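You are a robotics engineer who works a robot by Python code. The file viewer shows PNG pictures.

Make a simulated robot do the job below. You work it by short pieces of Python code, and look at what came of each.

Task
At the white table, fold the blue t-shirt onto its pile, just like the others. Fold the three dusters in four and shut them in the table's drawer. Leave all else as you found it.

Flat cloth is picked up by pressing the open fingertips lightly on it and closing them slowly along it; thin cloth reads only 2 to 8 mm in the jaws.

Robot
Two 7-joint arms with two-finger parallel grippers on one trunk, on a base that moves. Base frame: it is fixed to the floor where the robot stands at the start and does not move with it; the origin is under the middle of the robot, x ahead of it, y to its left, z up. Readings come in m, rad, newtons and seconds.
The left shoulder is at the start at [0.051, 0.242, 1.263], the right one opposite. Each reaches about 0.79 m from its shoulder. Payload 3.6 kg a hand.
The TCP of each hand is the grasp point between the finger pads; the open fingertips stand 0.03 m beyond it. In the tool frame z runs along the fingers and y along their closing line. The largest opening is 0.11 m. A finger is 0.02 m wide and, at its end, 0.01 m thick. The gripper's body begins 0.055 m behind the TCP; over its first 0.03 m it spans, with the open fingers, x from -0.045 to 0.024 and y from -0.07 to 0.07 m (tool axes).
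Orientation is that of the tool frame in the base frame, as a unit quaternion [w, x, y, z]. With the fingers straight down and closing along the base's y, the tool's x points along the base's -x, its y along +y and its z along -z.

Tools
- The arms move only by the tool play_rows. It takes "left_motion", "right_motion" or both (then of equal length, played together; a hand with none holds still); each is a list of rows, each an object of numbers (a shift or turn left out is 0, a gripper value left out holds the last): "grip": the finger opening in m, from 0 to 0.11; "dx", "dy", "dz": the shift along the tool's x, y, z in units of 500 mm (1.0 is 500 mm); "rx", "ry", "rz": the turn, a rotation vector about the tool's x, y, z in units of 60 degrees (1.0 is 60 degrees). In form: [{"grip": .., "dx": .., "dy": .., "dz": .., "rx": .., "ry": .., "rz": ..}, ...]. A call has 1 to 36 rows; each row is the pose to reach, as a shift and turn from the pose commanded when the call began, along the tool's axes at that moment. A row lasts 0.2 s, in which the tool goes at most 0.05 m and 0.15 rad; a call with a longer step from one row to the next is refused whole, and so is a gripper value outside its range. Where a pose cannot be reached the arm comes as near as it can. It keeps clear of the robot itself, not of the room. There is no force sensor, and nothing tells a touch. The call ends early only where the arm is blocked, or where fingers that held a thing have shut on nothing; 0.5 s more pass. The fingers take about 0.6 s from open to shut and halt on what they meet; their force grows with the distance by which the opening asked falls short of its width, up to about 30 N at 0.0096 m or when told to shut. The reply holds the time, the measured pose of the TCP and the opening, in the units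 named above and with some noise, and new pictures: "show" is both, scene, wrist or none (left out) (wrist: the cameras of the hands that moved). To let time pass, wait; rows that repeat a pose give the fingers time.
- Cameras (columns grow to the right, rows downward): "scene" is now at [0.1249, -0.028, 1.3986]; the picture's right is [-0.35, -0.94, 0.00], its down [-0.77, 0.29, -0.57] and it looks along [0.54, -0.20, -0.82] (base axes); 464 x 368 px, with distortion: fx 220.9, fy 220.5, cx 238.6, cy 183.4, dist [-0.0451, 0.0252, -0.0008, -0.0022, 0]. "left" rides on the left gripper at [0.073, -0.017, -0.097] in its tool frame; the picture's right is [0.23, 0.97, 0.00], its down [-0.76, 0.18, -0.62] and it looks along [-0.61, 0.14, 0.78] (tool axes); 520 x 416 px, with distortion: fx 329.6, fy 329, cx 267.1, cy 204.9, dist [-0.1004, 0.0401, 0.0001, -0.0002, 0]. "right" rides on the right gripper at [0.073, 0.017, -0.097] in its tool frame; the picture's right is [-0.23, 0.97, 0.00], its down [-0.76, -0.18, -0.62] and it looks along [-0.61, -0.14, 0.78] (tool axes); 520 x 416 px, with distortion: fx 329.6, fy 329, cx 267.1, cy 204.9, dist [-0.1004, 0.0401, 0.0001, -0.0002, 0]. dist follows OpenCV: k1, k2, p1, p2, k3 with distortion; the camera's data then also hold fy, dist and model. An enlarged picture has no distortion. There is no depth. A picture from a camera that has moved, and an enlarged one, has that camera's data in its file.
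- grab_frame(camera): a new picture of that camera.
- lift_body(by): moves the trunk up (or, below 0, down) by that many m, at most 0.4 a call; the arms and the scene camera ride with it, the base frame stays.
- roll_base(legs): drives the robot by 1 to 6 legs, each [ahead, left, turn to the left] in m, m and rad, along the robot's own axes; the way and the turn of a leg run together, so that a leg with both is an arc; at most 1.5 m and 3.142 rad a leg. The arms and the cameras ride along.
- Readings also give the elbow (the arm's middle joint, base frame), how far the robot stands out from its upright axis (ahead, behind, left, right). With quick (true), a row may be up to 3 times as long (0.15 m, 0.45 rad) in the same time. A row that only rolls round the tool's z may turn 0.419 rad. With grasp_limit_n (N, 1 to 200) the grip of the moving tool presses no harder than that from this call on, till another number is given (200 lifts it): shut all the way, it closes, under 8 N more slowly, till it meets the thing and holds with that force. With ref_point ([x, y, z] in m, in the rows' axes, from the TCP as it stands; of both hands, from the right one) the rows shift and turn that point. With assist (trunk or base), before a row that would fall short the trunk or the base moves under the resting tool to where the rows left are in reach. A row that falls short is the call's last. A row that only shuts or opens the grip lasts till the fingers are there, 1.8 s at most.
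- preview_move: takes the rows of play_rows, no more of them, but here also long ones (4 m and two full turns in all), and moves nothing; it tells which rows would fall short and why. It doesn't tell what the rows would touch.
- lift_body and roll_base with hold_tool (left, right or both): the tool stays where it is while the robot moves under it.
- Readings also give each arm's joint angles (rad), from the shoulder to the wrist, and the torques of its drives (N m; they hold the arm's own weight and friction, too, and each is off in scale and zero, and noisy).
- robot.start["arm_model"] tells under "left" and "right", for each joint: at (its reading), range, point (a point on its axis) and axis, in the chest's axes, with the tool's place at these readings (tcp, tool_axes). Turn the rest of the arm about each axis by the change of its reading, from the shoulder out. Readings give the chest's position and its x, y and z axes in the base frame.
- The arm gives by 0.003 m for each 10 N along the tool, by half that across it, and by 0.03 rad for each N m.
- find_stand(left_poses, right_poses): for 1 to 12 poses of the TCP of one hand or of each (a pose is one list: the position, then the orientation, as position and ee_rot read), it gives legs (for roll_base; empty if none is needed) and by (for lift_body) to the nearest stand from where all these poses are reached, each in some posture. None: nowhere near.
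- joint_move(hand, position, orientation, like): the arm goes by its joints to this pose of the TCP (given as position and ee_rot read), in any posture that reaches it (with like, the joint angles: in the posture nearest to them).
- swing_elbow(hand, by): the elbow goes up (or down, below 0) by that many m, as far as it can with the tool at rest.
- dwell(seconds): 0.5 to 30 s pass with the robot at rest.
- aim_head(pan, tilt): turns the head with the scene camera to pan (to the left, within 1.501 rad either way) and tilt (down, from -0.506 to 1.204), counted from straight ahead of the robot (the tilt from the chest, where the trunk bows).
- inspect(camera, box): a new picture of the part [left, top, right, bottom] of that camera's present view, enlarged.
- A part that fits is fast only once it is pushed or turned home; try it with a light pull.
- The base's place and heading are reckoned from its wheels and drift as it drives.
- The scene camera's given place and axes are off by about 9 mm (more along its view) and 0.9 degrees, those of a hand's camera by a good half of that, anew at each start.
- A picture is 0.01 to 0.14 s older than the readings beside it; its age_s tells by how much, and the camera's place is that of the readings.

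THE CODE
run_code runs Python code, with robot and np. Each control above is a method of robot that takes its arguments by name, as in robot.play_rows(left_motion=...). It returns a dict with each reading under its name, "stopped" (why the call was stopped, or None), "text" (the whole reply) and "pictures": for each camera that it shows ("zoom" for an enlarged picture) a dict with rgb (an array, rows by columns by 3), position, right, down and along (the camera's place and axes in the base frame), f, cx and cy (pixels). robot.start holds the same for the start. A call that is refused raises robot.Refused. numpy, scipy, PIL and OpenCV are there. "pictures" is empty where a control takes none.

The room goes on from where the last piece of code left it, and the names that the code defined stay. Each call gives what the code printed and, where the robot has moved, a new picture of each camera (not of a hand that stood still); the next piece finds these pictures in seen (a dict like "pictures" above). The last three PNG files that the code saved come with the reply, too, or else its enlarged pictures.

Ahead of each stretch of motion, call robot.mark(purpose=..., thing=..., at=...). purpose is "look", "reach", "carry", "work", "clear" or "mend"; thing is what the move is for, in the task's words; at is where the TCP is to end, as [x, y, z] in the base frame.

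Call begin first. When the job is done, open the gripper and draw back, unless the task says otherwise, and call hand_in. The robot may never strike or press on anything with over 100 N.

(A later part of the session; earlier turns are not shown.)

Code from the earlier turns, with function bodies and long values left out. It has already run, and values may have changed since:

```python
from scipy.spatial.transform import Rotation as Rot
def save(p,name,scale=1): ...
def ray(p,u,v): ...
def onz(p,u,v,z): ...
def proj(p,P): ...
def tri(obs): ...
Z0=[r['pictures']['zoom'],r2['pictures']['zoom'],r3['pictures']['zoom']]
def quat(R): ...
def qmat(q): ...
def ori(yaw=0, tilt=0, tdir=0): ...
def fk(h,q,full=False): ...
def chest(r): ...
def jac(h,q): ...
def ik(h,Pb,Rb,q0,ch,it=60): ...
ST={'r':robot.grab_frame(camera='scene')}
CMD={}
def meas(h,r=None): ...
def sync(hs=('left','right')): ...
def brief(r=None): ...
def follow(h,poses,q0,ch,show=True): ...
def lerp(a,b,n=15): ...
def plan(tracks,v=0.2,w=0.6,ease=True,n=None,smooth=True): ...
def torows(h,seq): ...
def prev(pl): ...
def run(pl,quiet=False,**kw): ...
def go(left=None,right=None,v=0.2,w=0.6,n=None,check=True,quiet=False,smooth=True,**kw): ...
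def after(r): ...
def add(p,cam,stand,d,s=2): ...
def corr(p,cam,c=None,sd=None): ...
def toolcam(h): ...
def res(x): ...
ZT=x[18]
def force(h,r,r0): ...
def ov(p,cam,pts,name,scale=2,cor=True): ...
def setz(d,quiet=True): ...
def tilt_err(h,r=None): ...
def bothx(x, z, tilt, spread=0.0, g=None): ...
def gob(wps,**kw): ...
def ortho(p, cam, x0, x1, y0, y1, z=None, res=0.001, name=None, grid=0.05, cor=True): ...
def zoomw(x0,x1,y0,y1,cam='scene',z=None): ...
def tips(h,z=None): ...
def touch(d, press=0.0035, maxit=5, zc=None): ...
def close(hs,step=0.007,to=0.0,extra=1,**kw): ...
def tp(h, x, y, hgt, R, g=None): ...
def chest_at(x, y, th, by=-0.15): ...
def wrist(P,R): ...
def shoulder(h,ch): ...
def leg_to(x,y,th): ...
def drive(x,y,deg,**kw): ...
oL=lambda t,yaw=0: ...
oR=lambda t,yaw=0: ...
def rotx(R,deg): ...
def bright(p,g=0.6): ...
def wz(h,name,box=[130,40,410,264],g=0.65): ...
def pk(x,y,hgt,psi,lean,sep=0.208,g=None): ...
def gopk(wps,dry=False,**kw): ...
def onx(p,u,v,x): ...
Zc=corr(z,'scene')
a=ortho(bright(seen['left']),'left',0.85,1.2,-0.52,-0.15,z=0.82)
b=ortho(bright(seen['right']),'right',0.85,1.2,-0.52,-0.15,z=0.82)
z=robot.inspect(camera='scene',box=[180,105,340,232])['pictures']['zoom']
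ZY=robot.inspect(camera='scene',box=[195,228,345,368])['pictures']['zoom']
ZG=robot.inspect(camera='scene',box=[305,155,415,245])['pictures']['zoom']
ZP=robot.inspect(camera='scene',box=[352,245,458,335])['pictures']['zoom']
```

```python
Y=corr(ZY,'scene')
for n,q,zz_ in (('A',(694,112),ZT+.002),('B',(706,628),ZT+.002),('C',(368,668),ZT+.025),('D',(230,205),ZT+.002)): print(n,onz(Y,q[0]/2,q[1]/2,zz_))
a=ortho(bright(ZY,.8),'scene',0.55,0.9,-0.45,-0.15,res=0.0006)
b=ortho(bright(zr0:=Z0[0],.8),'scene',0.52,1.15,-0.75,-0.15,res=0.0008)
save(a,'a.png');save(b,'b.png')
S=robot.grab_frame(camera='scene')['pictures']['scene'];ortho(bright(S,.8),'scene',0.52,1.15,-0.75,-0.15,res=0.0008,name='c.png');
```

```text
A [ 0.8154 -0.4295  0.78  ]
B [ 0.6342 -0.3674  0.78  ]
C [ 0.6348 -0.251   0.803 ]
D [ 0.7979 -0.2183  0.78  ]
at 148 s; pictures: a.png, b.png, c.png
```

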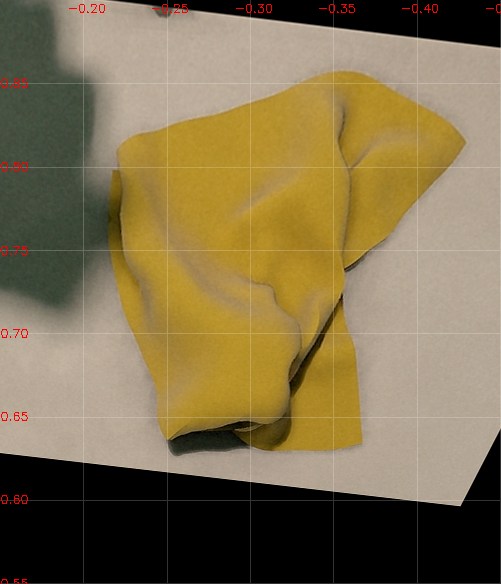

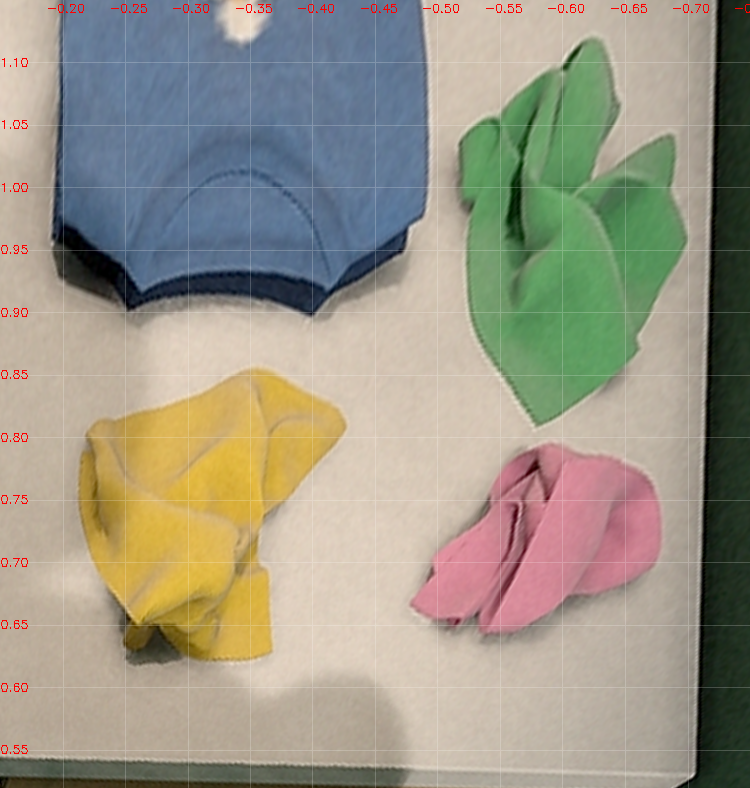

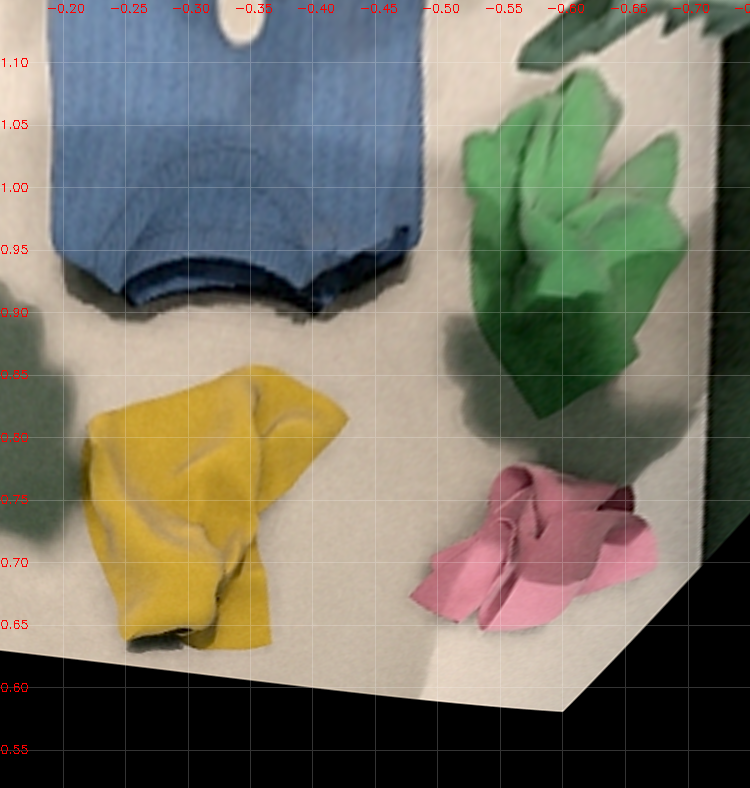

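```python
def oc(az,lean=0,tdir=0): # hand camera toward azimuth az
    return ori(az-180,lean,tdir)
def via_base(pose,stand):
    # where the pose must be now so that it arrives after driving to stand
    bx,by_,bt=ST['r']['robot x, y, heading'];Z=Rot.from_euler('z',bt-np.radians(stand[2])).as_matrix()
    return (Z@(pose[0]-np.array([stand[0],stand[1],0]))+np.array([bx,by_,0]),Z@pose[1])+tuple(pose[2:])
stand=(0.29,-0.12,-30)
gA=np.array([0.8173,-0.4041]);gB=np.array([0.648,-0.346])
La=tp('left',*gA,0.11,oc(-44),0.04);Rb=tp('right',*gB,0.11,oc(186),0.04)
l2=via_base(La,stand);r2=via_base(Rb,stand)
Lw=[((CMD['left'][0]+l2[0])/2+[0,0.03,0],oc(35,10,0),0.045),l2];Rw=[((CMD['right'][0]+r2[0])/2,oc(240,10,0),0.045),r2]
print(l2[0],r2[0],prev(plan({'left':Lw,'right':Rw})))
```

```text
[ 0.9895 -0.2537  0.9235] [ 0.811  -0.2671  0.918 ] every row is in reach
at 148 s; pictures: scene
```

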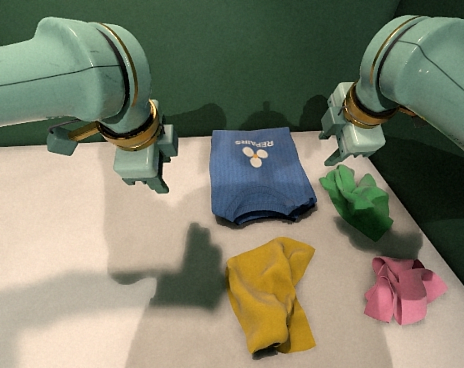

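```python
robot.mark(purpose='reach',thing='the yellow duster',at=list(La[0]))
r=go(left=Lw,right=Rw,v=0.2,w=0.7)
r=drive(*stand)
pts=[[0.8154,-0.4295,ZT],[0.6342,-0.3674,ZT]]
PYL=robot.grab_frame(camera='left')['pictures']['left'];PYR=robot.grab_frame(camera='right')['pictures']['right']
ov(bright(PYL),'left',pts+tips('left'),'a.png',1.5);ov(bright(PYR),'right',pts+tips('right'),'b.png',1.5);
```

```text
t 151.4 stopped None base [0.3929, -0.2007, -0.118] chest [0.4718, -0.212, 1.1155] bow 12.7 out [0.7, 0.31, 0.31, 0.36]
  left [0.9888, -0.2541, 0.9245] w 0.0392 q [ 1.52  0.02 -1.03  1.07  1.96 -2.4  -1.57] elb [0.82, -0.0309, 1.0408] err [-0.7 -0.4  1. ]
  right [0.8109, -0.2673, 0.9179] w 0.0396 q [ 1.71  0.29 -1.49  1.91  2.18 -2.02  1.66] elb [0.758, -0.5518, 1.0882] err [-0.1 -0.2 -0.1]
t 153.2 stopped None base [0.2907, -0.127, -0.532] chest [0.358, -0.1613, 1.1154] bow 12.6 out [0.7, 0.32, 0.31, 0.36]
  left [0.8151, -0.4066, 0.9244] w 0.0392 q [ 1.52  0.02 -1.03  1.08  1.96 -2.4  -1.57] elb [0.75, -0.134, 1.041] err [0. 0. 0.]
  right [0.6468, -0.3477, 0.9179] w 0.0396 q [ 1.7   0.29 -1.49  1.91  2.18 -2.02  1.66] elb [0.4848, -0.5879, 1.0871] err [0. 0. 0.]
at 153 s; pictures: scene, right, left, a.png, b.png
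```

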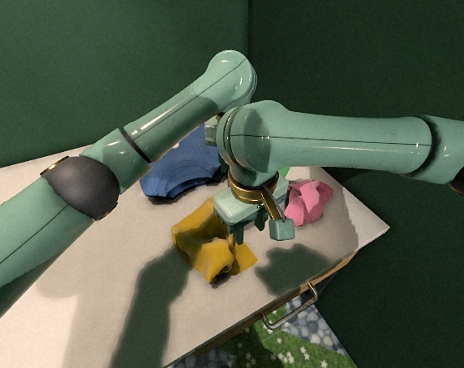

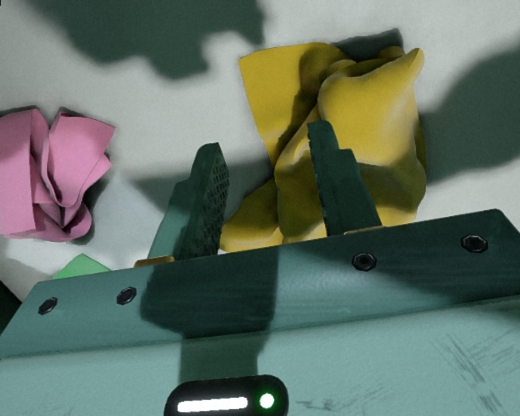

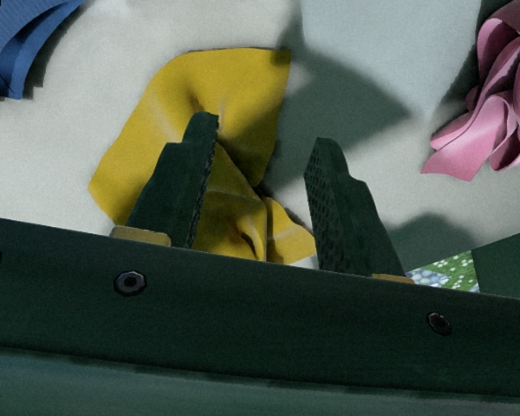

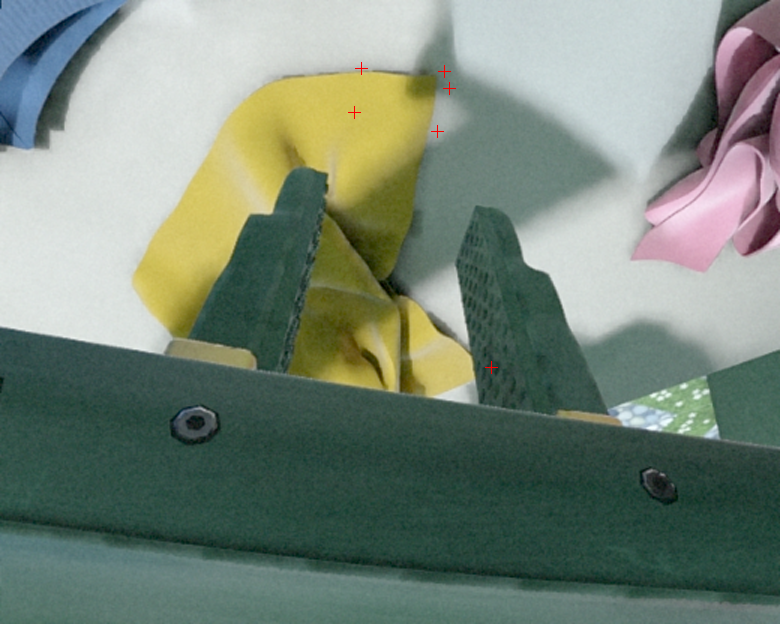

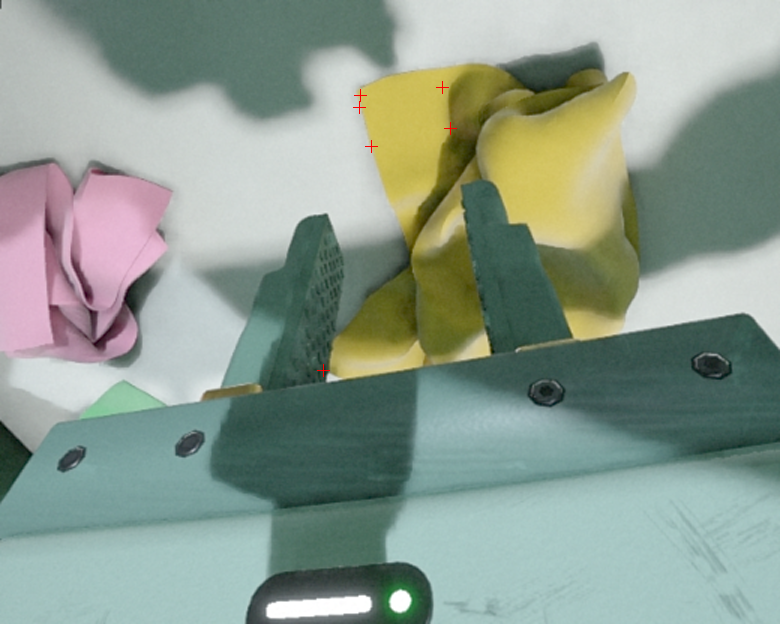

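```python
def u2(az): return np.array([np.cos(np.radians(az)),np.sin(np.radians(az))])
A=onz(corr(PYL,'left'),436/1.5,76/1.5,ZT+.002)[:2];A2=onz(corr(PYL,'left'),420/1.5,180/1.5,ZT+.002)[:2]
B=onz(corr(PYR,'right'),362/1.5,88/1.5,ZT+.002)[:2];B2=onz(corr(PYR,'right'),390/1.5,190/1.5,ZT+.002)[:2]
azd=lambda v:np.degrees(np.arctan2(v[1],v[0]))
print(A,azd(A2-A),B,azd(B2-B))
gA=A+0.015*u2(136)+0.022*u2(46);gB=B+0.015*u2(6)+0.020*u2(96)
robot.mark(purpose='reach',thing='the yellow duster',at=[*gA,0.81])
r=go(left=[tp('left',*gA,0.012,oc(-44),0.036)],right=[tp('right',*gB,0.012,oc(186),0.032)],v=0.13,show='wrist')
ov(bright(r['pictures']['left']),'left',tips('left'),'a.png',1.5);ov(bright(r['pictures']['right']),'right',tips('right'),'b.png',1.5);
```

```text
[ 0.8157 -0.4257] 141.69783917759602 [ 0.6309 -0.3657] 5.361106878843513
t 155.0 stopped None base [0.2907, -0.127, -0.532] chest [0.3585, -0.1614, 1.1152] bow 12.7 out [0.7, 0.32, 0.31, 0.35]
  left [0.8206, -0.3997, 0.8248] w 0.0362 q [ 1.33  0.02 -1.02  1.03  1.64 -2.16 -1.81] elb [0.7351, -0.1251, 0.9862] err [ 0.4 -0.3 -0.7]
  right [0.6438, -0.3441, 0.8196] w 0.0312 q [ 1.46  0.28 -1.55  1.86  1.88 -1.94  1.56] elb [0.473, -0.5782, 1.0131] err [ 0.   0.1 -0.4]
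at 155 s; pictures: scene, right, left, a.png, b.png
```

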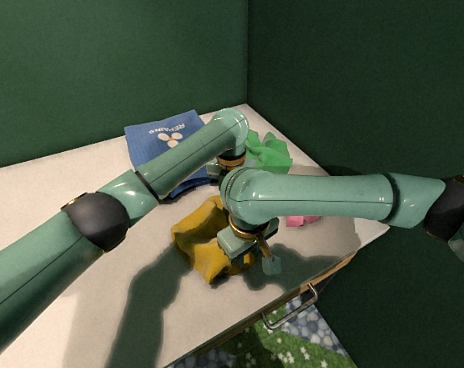

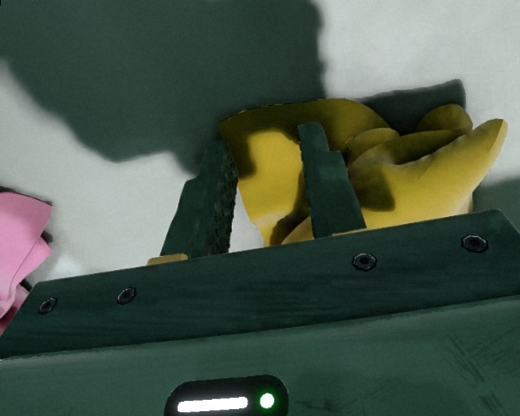

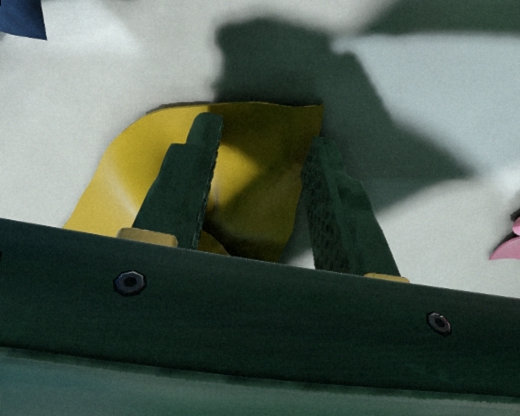

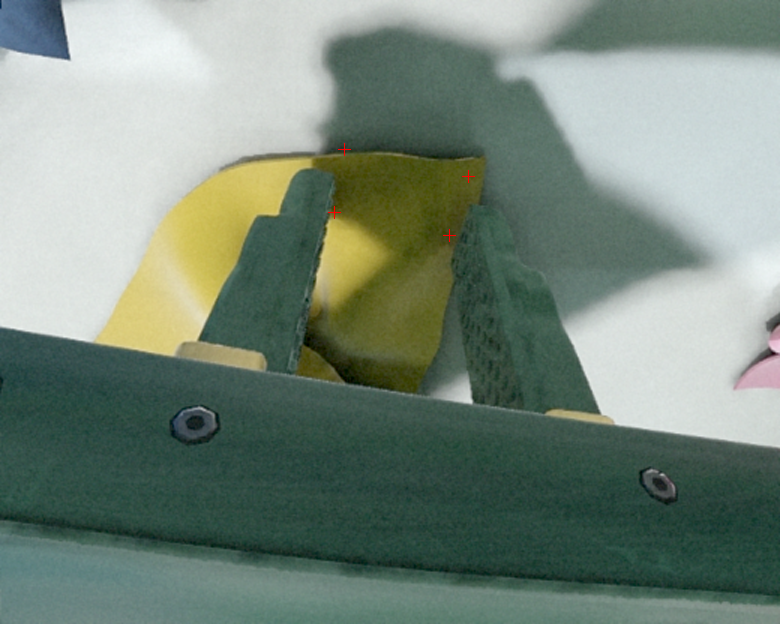

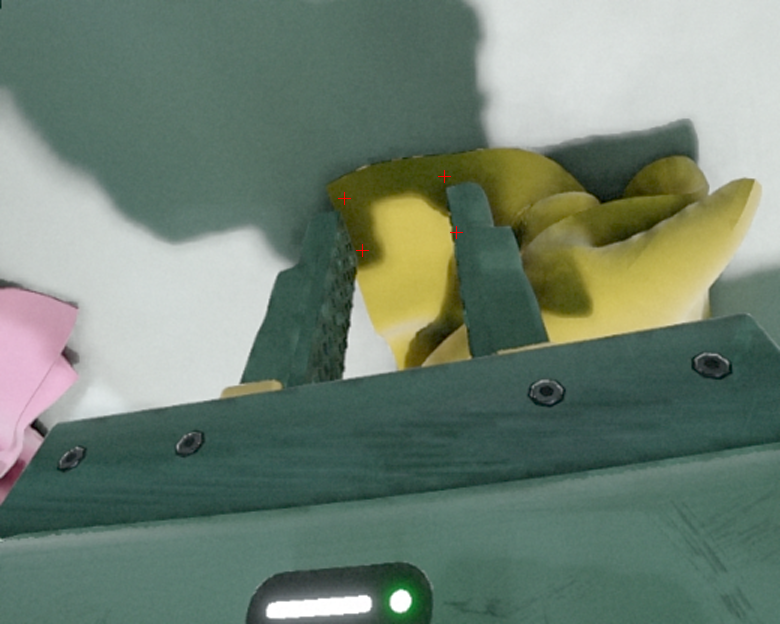

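```python
touch({'left':gA+0.004*u2(136)+0.002*u2(46),'right':gB+0.002*u2(96)},zc={'left':0.8125,'right':0.8075})
robot.mark(purpose='work',thing='the yellow duster',at=list(CMD['left'][0]))
r=close(['left','right'],step=0.006)
wz('left','a.png');wz('right','b.png');
```

```text
touch {'left': (0.8127, np.float64(0.0037)), 'right': (0.8075, np.float64(0.0035))}
t 172.7 stopped None base [0.2906, -0.127, -0.532] chest [0.3574, -0.161, 1.1155] bow 12.6 out [0.69, 0.32, 0.31, 0.35]
  left [0.819, -0.3953, 0.8124] w 0.0026 q [ 1.3   0.03 -1.02  1.04  1.61 -2.13 -1.83] elb [0.734, -0.119, 0.977] err [ 0.3 -0.1  3.4]
  right [0.6434, -0.3413, 0.8074] w 0.0022 q [ 1.44  0.27 -1.56  1.84  1.84 -1.93  1.56] elb [0.4729, -0.5739, 1.005] err [-0.2  0.9  3.4]
at 173 s; pictures: scene, right, left, a.png, b.png
```

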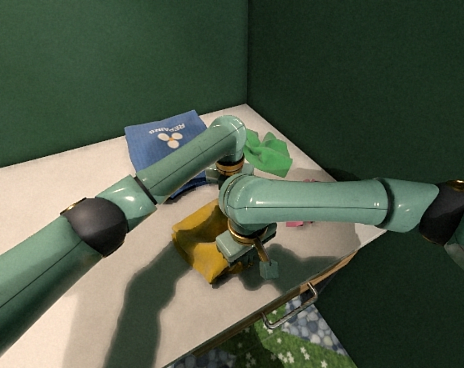

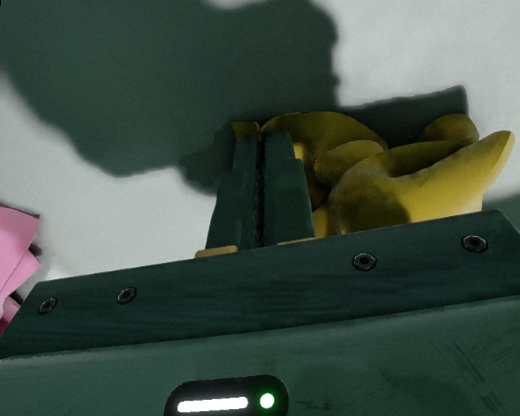

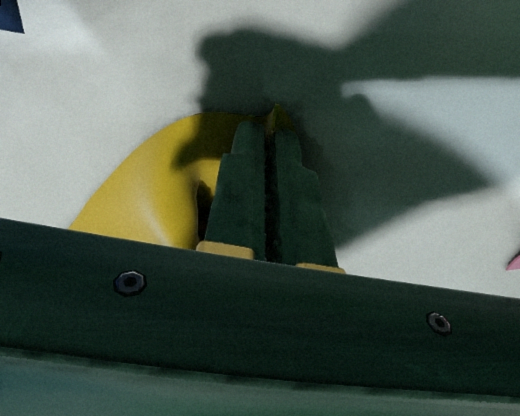

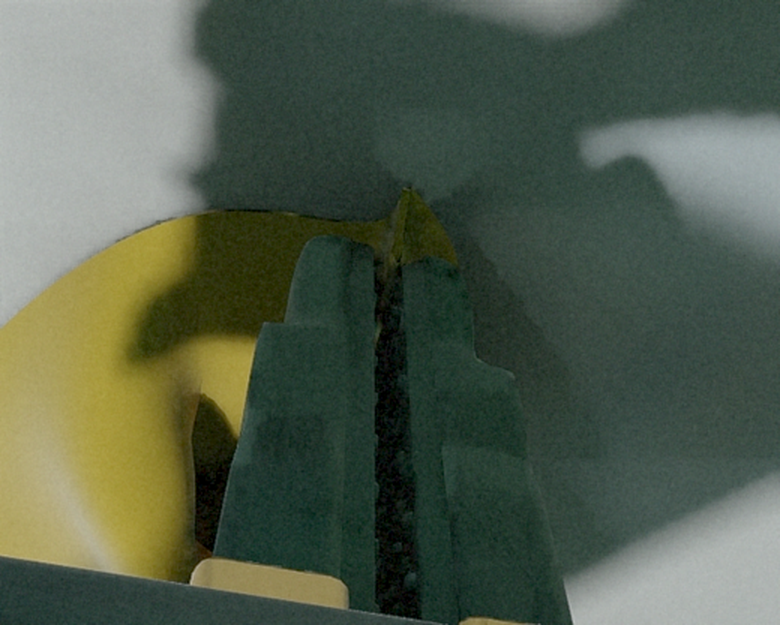

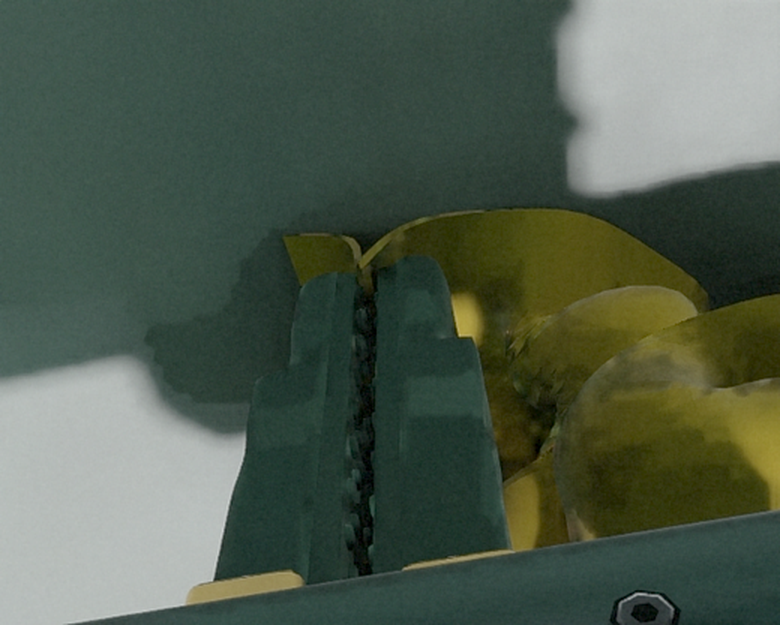

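```python
wps=[(0.735,-0.35,0.10,-100,0,0.195),(0.75,-0.32,0.24,-80,15,0.21),(0.77,-0.33,0.35,-52,38,0.22),(0.78,-0.36,0.38,-30,52,0.23)]
robot.mark(purpose='carry',thing='the yellow duster',at=[0.82,-0.26,1.18])
r=gopk(wps,v=0.15,w=0.55)
z=robot.inspect(camera='scene',box=[100,0,360,206])['pictures']['zoom'];save(bright(z,.7),'c.png',2)
```

```text
t 177.8 stopped None base [0.2907, -0.127, -0.532] chest [0.3587, -0.1615, 1.1152] bow 12.7 out [0.55, 0.32, 0.49, 0.41]
  left [0.8185, -0.2484, 1.1816] w 0.0026 q [ 2.04  0.7  -1.15  2.14  1.94 -2.26  0.53] elb [0.801, 0.0671, 1.1841] err [ 1.5  0.2 -0.4]
  right [0.7031, -0.4479, 1.1757] w 0.002 q [ 2.03  0.42 -1.18  2.02  1.94 -2.39  0.72] elb [0.4459, -0.612, 1.191] err [ 1.1 -0.1 -0.8]
at 178 s; pictures: scene, right, left, c.png
```

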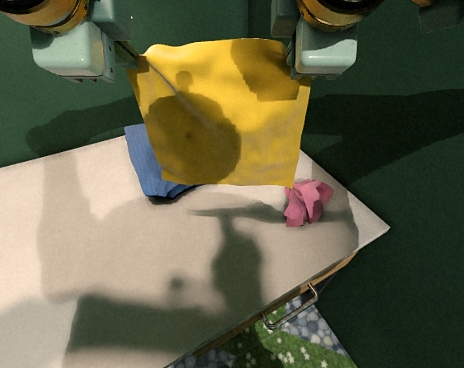

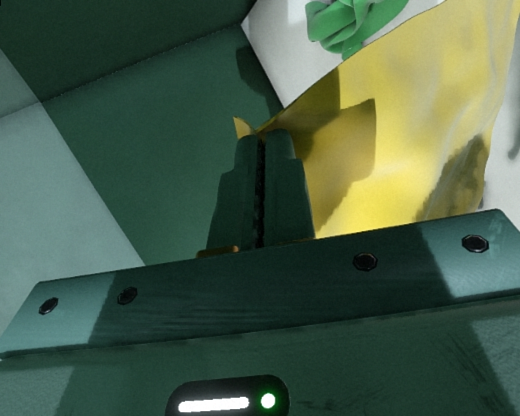

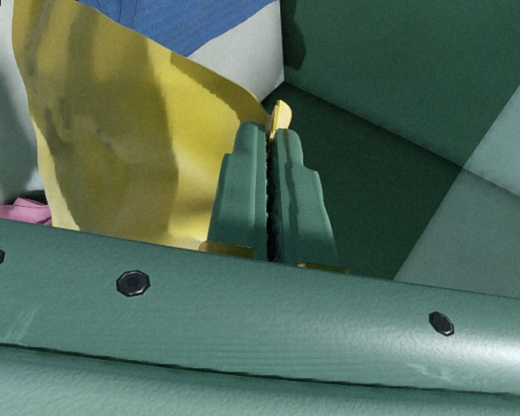

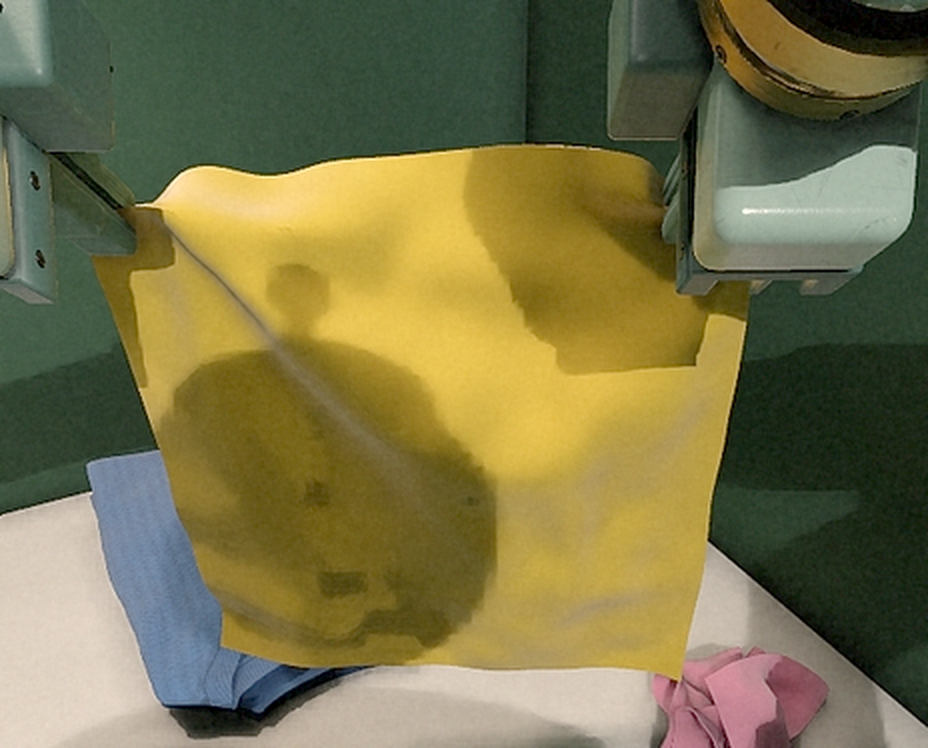

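```python
def onpl(p,u,v,P0,n):
    o,d=ray(p,u,v);return o+d*((np.array(P0)-o)@n)/(d@n)
Zc=corr(z,'scene');n=np.r_[u2(-30),0]
for off in (0,0.015,0.03):
    P0=np.array([0.78,-0.36,1.16])+n*off
    a=onpl(Zc,223/2,646/2,P0,n);b=onpl(Zc,682/2,680/2,P0,n);m=onpl(Zc,450/2,665/2,P0,n);print(off,a,b,m,np.linalg.norm(a-b))
```

```text
0 [ 0.8446 -0.248   0.9199] [ 0.699  -0.5002  0.8848] [ 0.7744 -0.3696  0.9009] 0.2933107805541743
0.015 [ 0.8614 -0.249   0.9048] [ 0.7094 -0.5124  0.8681] [ 0.7881 -0.376   0.885 ] 0.30626987409908146
0.03 [ 0.8781 -0.25    0.8897] [ 0.7197 -0.5245  0.8515] [ 0.8017 -0.3824  0.8691] 0.3192289676439886
at 178 s; pictures: none, as the robot has not moved
```

```python
robot.mark(purpose='carry',thing='the yellow duster',at=[1.0,0.16,1.1])
r=gopk([(0.81,-0.43,0.38,-30.5,55,0.26)],v=0.1,quiet=True)
r=drive(0.33,0.04,-1.5)
r=gopk([(1.0,0.03,0.30,-1.5,55,0.26)],v=0.1)
z=robot.inspect(camera='scene',box=[120,20,350,202])['pictures']['zoom'];save(bright(z,.7),'c.png',2)
```

```text
t 181.9 stopped None base [0.3288, 0.0435, -0.027] chest [0.4092, 0.042, 1.1146] bow 12.7 out [0.61, 0.31, 0.45, 0.45]
  left [0.9131, 0.1549, 1.18] w 0.0026 q [ 1.91  0.54 -1.1   1.94  1.67 -2.19  0.36] elb [0.7162, 0.4141, 1.156] err [0. 0. 0.]
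  right [0.9062, -0.1013, 1.1747] w 0.002 q [ 1.83  0.52 -1.02  1.95  1.66 -2.26  0.35] elb [0.699, -0.342, 1.1369] err [0. 0. 0.]
t 183.9 stopped None base [0.3288, 0.0435, -0.027] chest [0.4095, 0.0424, 1.1145] bow 12.7 out [0.68, 0.31, 0.45, 0.44]
  left [0.9785, 0.1587, 1.1007] w 0.0026 q [ 1.68  0.52 -1.1   1.81  1.3  -1.91  0.1 ] elb [0.721, 0.409, 1.0929] err [-0.3 -1.9 -0. ]
  right [0.9725, -0.0973, 1.0948] w 0.002 q [ 1.61  0.48 -1.03  1.8   1.26 -1.96  0.08] elb [0.704, -0.3289, 1.074] err [ 0.5  2.  -0.4]
at 184 s; pictures: scene, right, left, c.png
```

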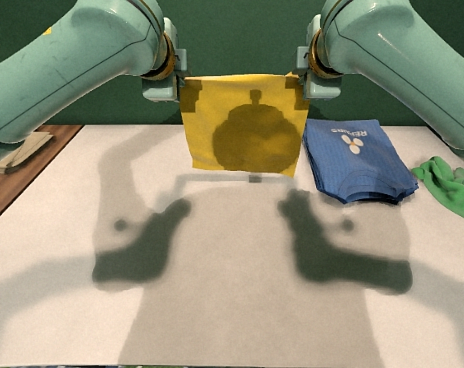

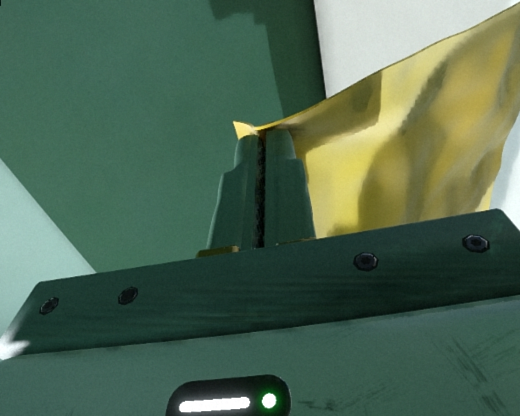

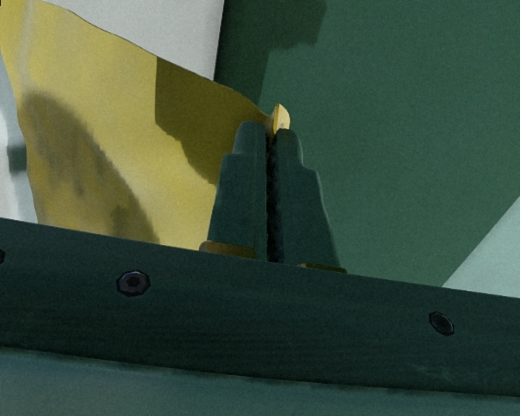

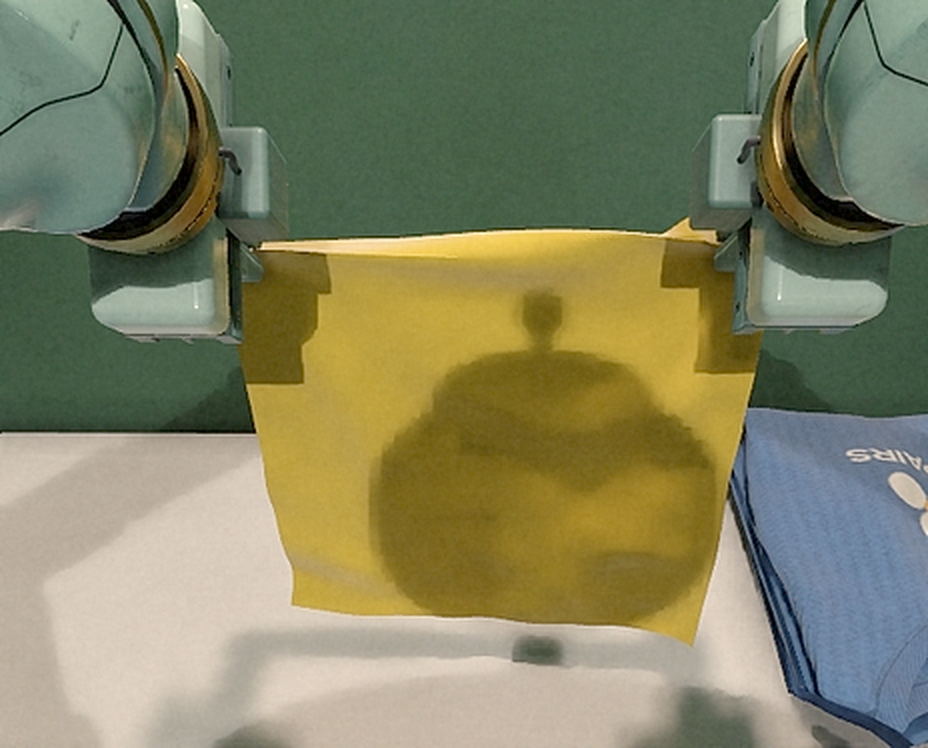

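```python
Zc=corr(z,'scene')
for x in (0.98,1.0,1.02): print(x,onx(Zc,293/2,604/2,x),onx(Zc,500/2,618/2,x),onx(Zc,693/2,645/2,x))
robot.mark(purpose='work',thing='the yellow duster',at=[0.82,0.16,0.92])
s=0.253
r=gopk([(1.055,0.03,0.285,-1.5,52,s),(0.97,0.032,0.235,-1.5,42,s),(0.825,0.035,0.105,-1.5,15,s)],v=0.12)
z=robot.inspect(camera='scene',box=[130,120,350,294])['pictures']['zoom'];save(bright(z,.7),'c.png',2)
ortho(bright(z,.8),'scene',0.75,1.1,-0.17,0.23,z=ZT+.001,res=0.0006,name='b.png');
```

```text
0.98 [0.98   0.1589 0.8571] [0.98   0.0169 0.8399] [ 0.98   -0.1237  0.8089]
1.0 [1.     0.1643 0.839 ] [1.     0.0159 0.821 ] [ 1.     -0.131   0.7887]
1.02 [1.02   0.1697 0.8209] [1.02   0.015  0.8022] [ 1.02   -0.1383  0.7685]
t 187.8 stopped None base [0.3288, 0.0435, -0.027] chest [0.4094, 0.0425, 1.1144] bow 12.7 out [0.53, 0.31, 0.47, 0.46]
  left [0.8205, 0.162, 0.9177] w 0.0026 q [ 1.55  0.64 -1.32  2.07  1.9  -2.1   0.5 ] elb [0.7, 0.4398, 1.0531] err [-0.   0.3  0.2]
  right [0.8132, -0.09, 0.9123] w 0.002 q [ 1.48  0.6  -1.26  2.06  1.9  -2.18  0.54] elb [0.6799, -0.36, 1.034] err [-0.7  1.3  0.3]
at 188 s; pictures: scene, right, left, c.png, b.png
```

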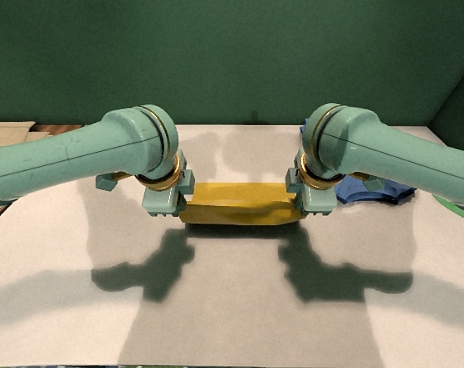

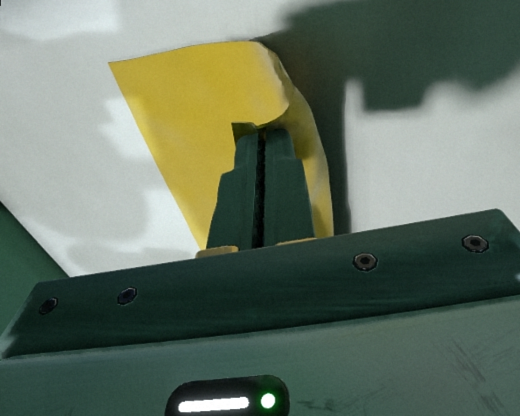

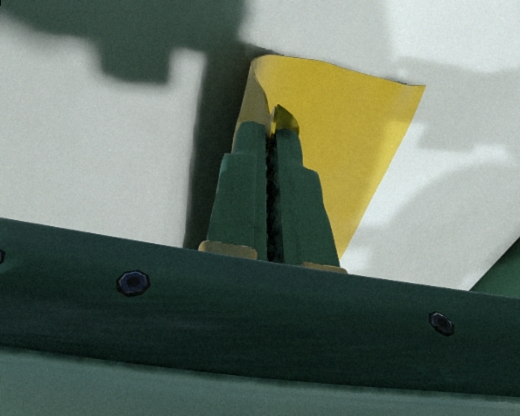

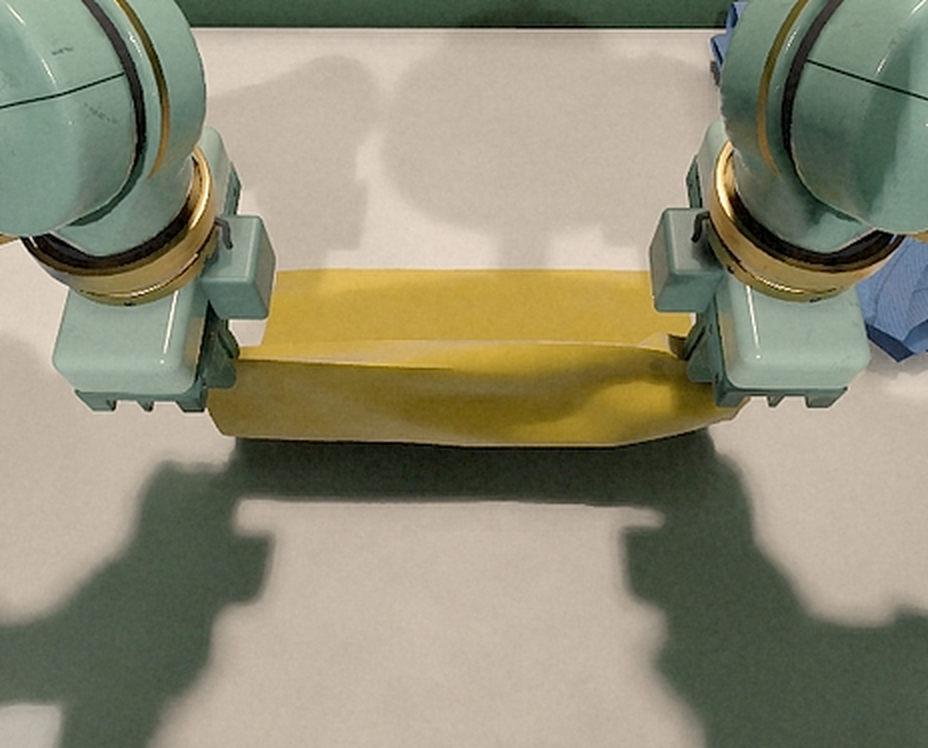

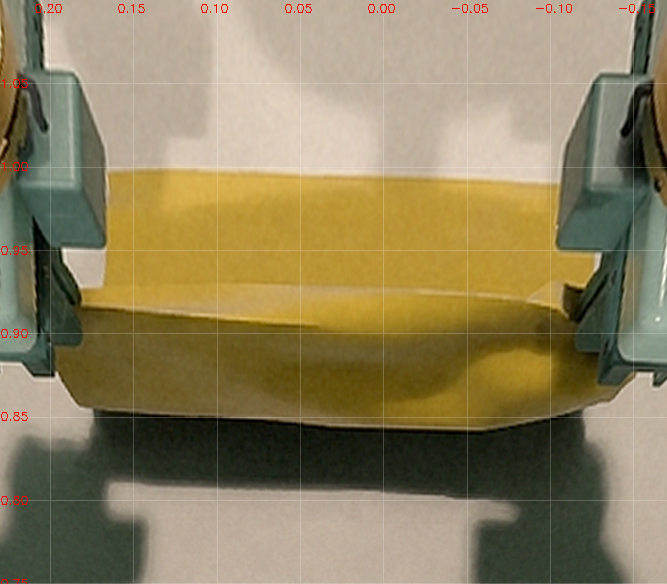

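```python
cl=onz(corr(seen['left'],'left'),425,86,ZT+.002);cr=onz(corr(seen['right'],'right'),108,62,ZT+.002);print(cl,cr,np.linalg.norm(cl-cr))
m=(cl+cr)[:2]/2;psi=azd(cl-cr)-90;print(m,psi)
e=m-0.032*u2(psi)
r=gopk([(0.87,(0.035+e[1])/2,0.085,psi,10,s),(e[0]-0.03,e[1],0.05,psi,8,s),(e[0],e[1],0.02,psi,5,s)],v=0.09)
zl=wz('left','a.png',[130,20,430,260]);zr=wz('right','b.png',[100,20,400,260]);
```

```text
[0.9937 0.1647 0.78  ] [ 0.9817 -0.1285  0.78  ] 0.29336932209521993
[0.9877 0.0181] -2.3403766018935386
t 190.7 stopped None base [0.3288, 0.0435, -0.027] chest [0.4093, 0.0423, 1.1148] bow 12.7 out [0.68, 0.31, 0.38, 0.39]
  left [0.958, 0.1463, 0.8333] w 0.0026 q [ 1.43  0.3  -1.22  1.18  1.73 -1.93 -0.16] elb [0.726, 0.342, 1.0119] err [-0.3  0.4 -0.1]
  right [0.9474, -0.1057, 0.8276] w 0.002 q [ 1.36  0.32 -1.11  1.22  1.67 -2.   -0.13] elb [0.6999, -0.2811, 0.9941] err [-0.6  1.2 -0.3]
at 191 s; pictures: scene, right, left, a.png, b.png
```

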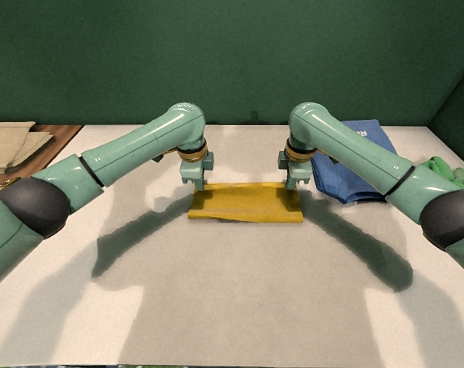

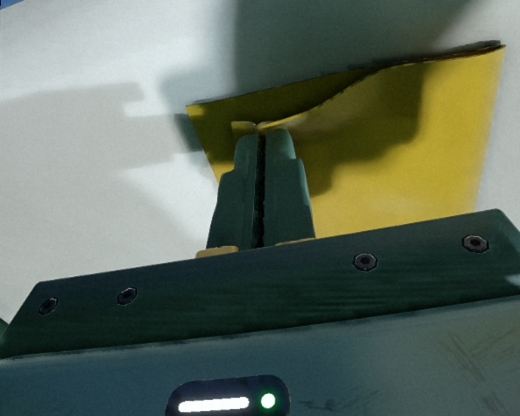

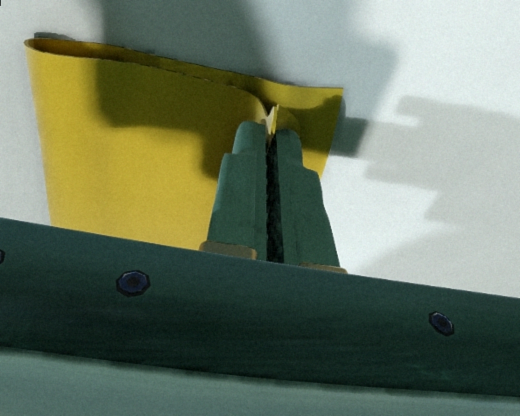

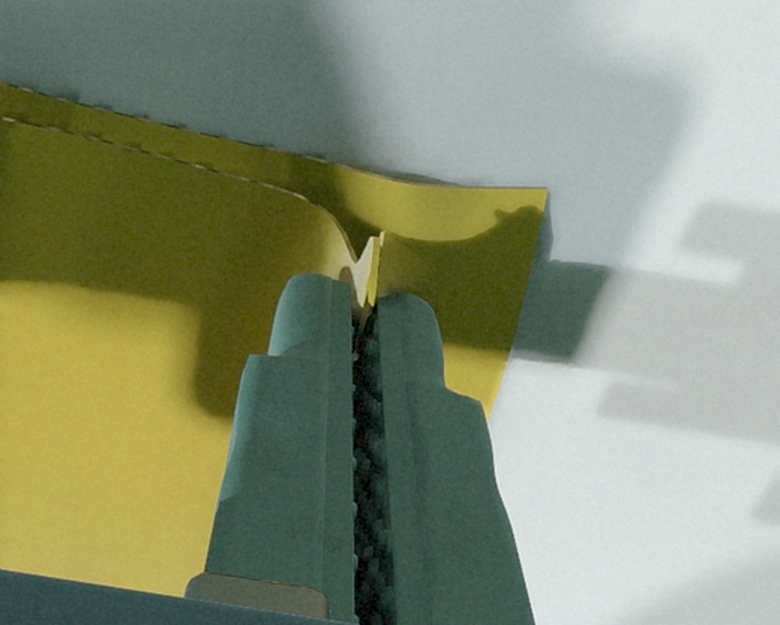

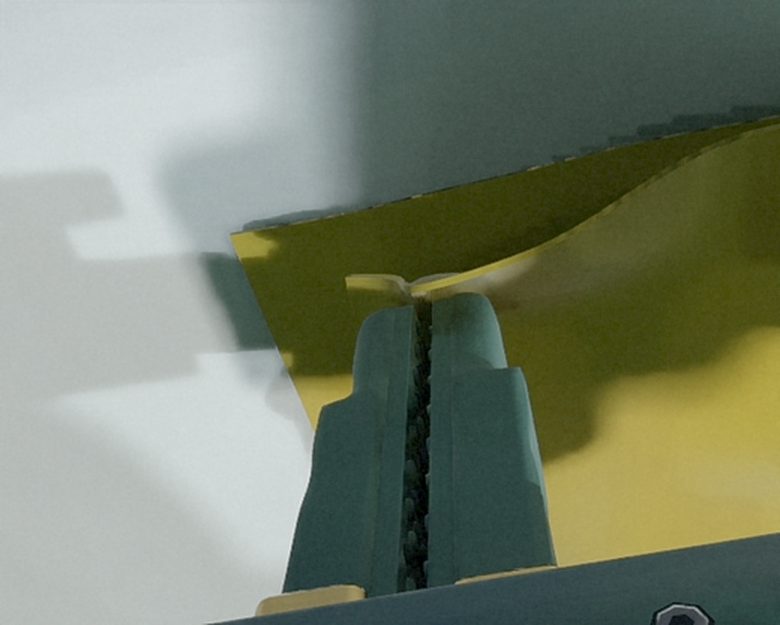

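```python
cl=onz(corr(seen['left'],'left'),343,88,ZT+.002);cr=onz(corr(seen['right'],'right'),186,106,ZT+.002);print(cl,cr,np.linalg.norm(cl-cr))
def tipxy(h): P,R=meas(h);return P+R[:,2]*0.03
print(tipxy('left'),tipxy('right'))
m=(cl+cr)[:2]/2;psi=azd(cl-cr)-90;e=m-0.025*u2(psi);print(e,psi)
r=gopk([(e[0],e[1],0.007,psi,3,s)],v=0.04,quiet=True)
robot.mark(purpose='clear',thing='the yellow duster',at=[0.95,0.15,0.92])
f=e+0.012*u2(psi);f2=e+0.03*u2(psi)
r=gopk([(f[0],f[1],0.007,psi,3,s,0.026),(f2[0],f2[1],0.010,psi,3,s,0.035),(f2[0]-0.01,f2[1],0.05,psi,8,s,0.04)],v=0.06,quiet=True)
r=gopk([(0.94,0.02,0.16,psi,20,0.36,0.04)],v=0.15)
z=robot.inspect(camera='scene',box=[165,150,325,250])['pictures']['zoom'];save(bright(z,.7),'c.png',2)
ortho(bright(z,.8),'scene',0.78,1.05,-0.17,0.23,z=ZT+.003,res=0.0006,name='b.png');
```

```text
[0.993 0.167 0.78 ] [ 0.9869 -0.1293  0.78  ] 0.29636040276859227
[0.9605 0.146  0.8034] [ 0.9502 -0.1057  0.7977]
[0.9649 0.0194] -1.1713222465899094
t 196.1 stopped None base [0.3288, 0.0435, -0.027] chest [0.4091, 0.0423, 1.1148] bow 12.7 out [0.64, 0.31, 0.47, 0.48]
  left [0.9333, 0.2005, 0.9716] w 0.0397 q [ 1.6   0.6  -1.18  1.68  1.84 -2.07  0.11] elb [0.708, 0.4301, 1.07] err [-0.1  0.3 -0.1]
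  right [0.9253, -0.1587, 0.9664] w 0.0389 q [ 1.51  0.61 -1.06  1.69  1.82 -2.14  0.08] elb [0.6809, -0.3641, 1.049] err [-0.8  1.1  0.2]
at 196 s; pictures: scene, right, left, c.png, b.png
```

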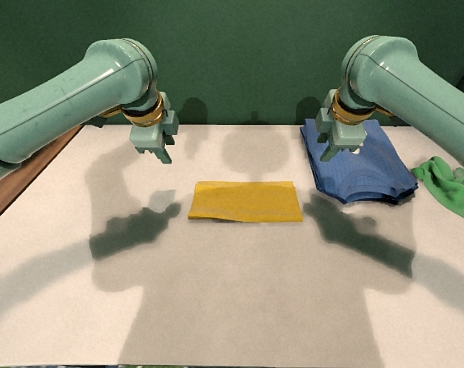

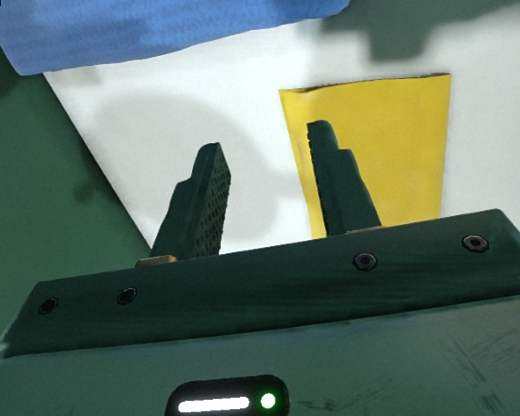

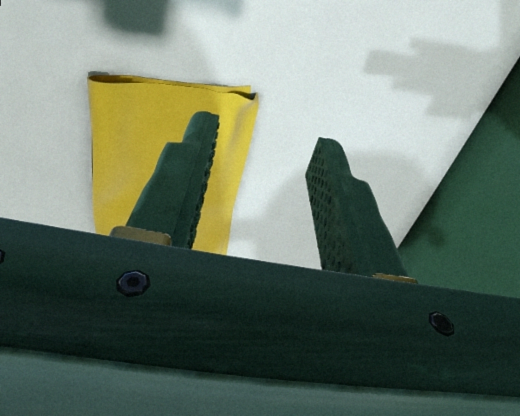

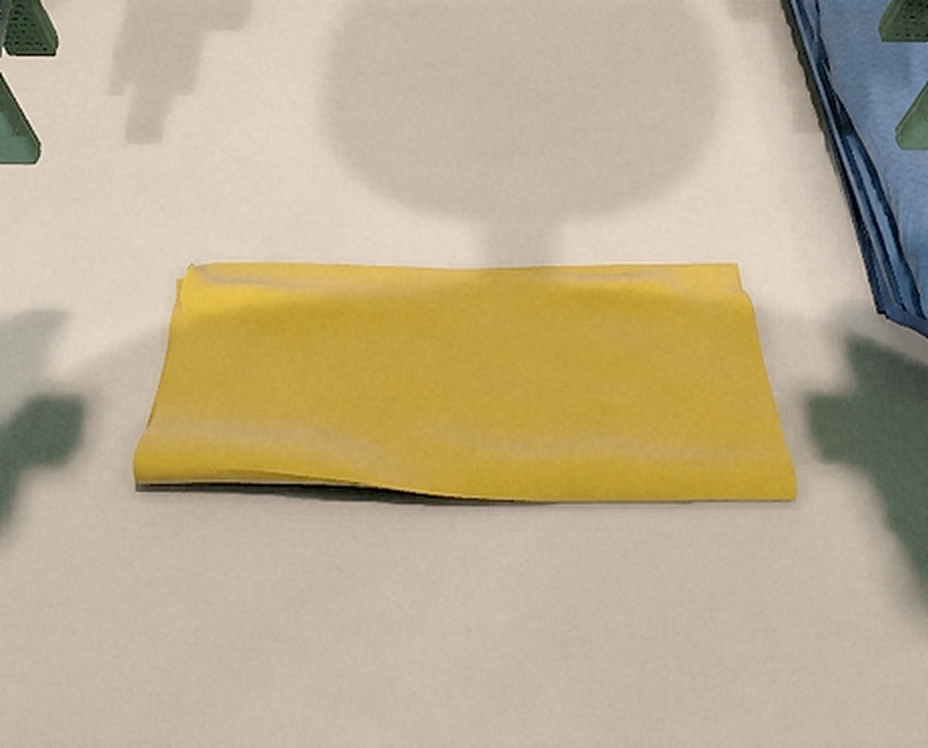

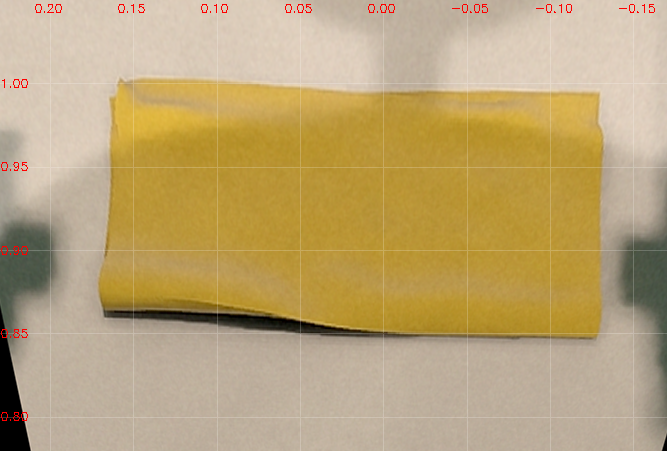

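```python
robot.mark(purpose='reach',thing='the green duster',at=[0.84,-0.59,0.81])
r=drive(0.30,-0.10,-8)
G1=np.array([0.815,-0.585]);g=G1+0.025*u2(-13)
r=go(right=[tp('right',*g,0.10,oc(-103,0),0.034)],v=0.2,show='both')
PG=r['pictures']['right'];ov(bright(PG),'right',[[*G1,ZT]]+tips('right'),'a.png',1.5)
z=robot.inspect(camera='scene',box=[310,170,450,320])['pictures']['zoom'];save(bright(z,.7),'c.png',2)
```

```text
t 197.8 stopped None base [0.2998, -0.1, -0.14] chest [0.3789, -0.1125, 1.1148] bow 12.7 out [0.64, 0.3, 0.47, 0.48]
  left [0.9175, -0.014, 0.9716] w 0.0397 q [ 1.6   0.6  -1.18  1.69  1.84 -2.07  0.11] elb [0.72, 0.24, 1.07] err [0. 0. 0.]
  right [0.8697, -0.3705, 0.9661] w 0.0389 q [ 1.51  0.6  -1.06  1.69  1.82 -2.14  0.08] elb [0.6039, -0.546, 1.0491] err [0. 0. 0.]
t 199.8 stopped None base [0.2998, -0.1, -0.14] chest [0.3791, -0.112, 1.1148] bow 12.7 out [0.66, 0.3, 0.47, 0.53]
  left [0.9176, -0.0135, 0.9714] w 0.0397 q [ 1.6   0.6  -1.18  1.69  1.84 -2.07  0.11] elb [0.72, 0.24, 1.07] err [ 0.1  0.5 -0.2]
  right [0.8392, -0.5902, 0.9081] w 0.0359 q [ 1.45  0.83 -0.99  1.19  2.02 -2.22 -0.43] elb [0.554, -0.596, 1.05] err [-0.2  0.4  0.1]
at 200 s; pictures: scene, right, left, a.png, c.png
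```

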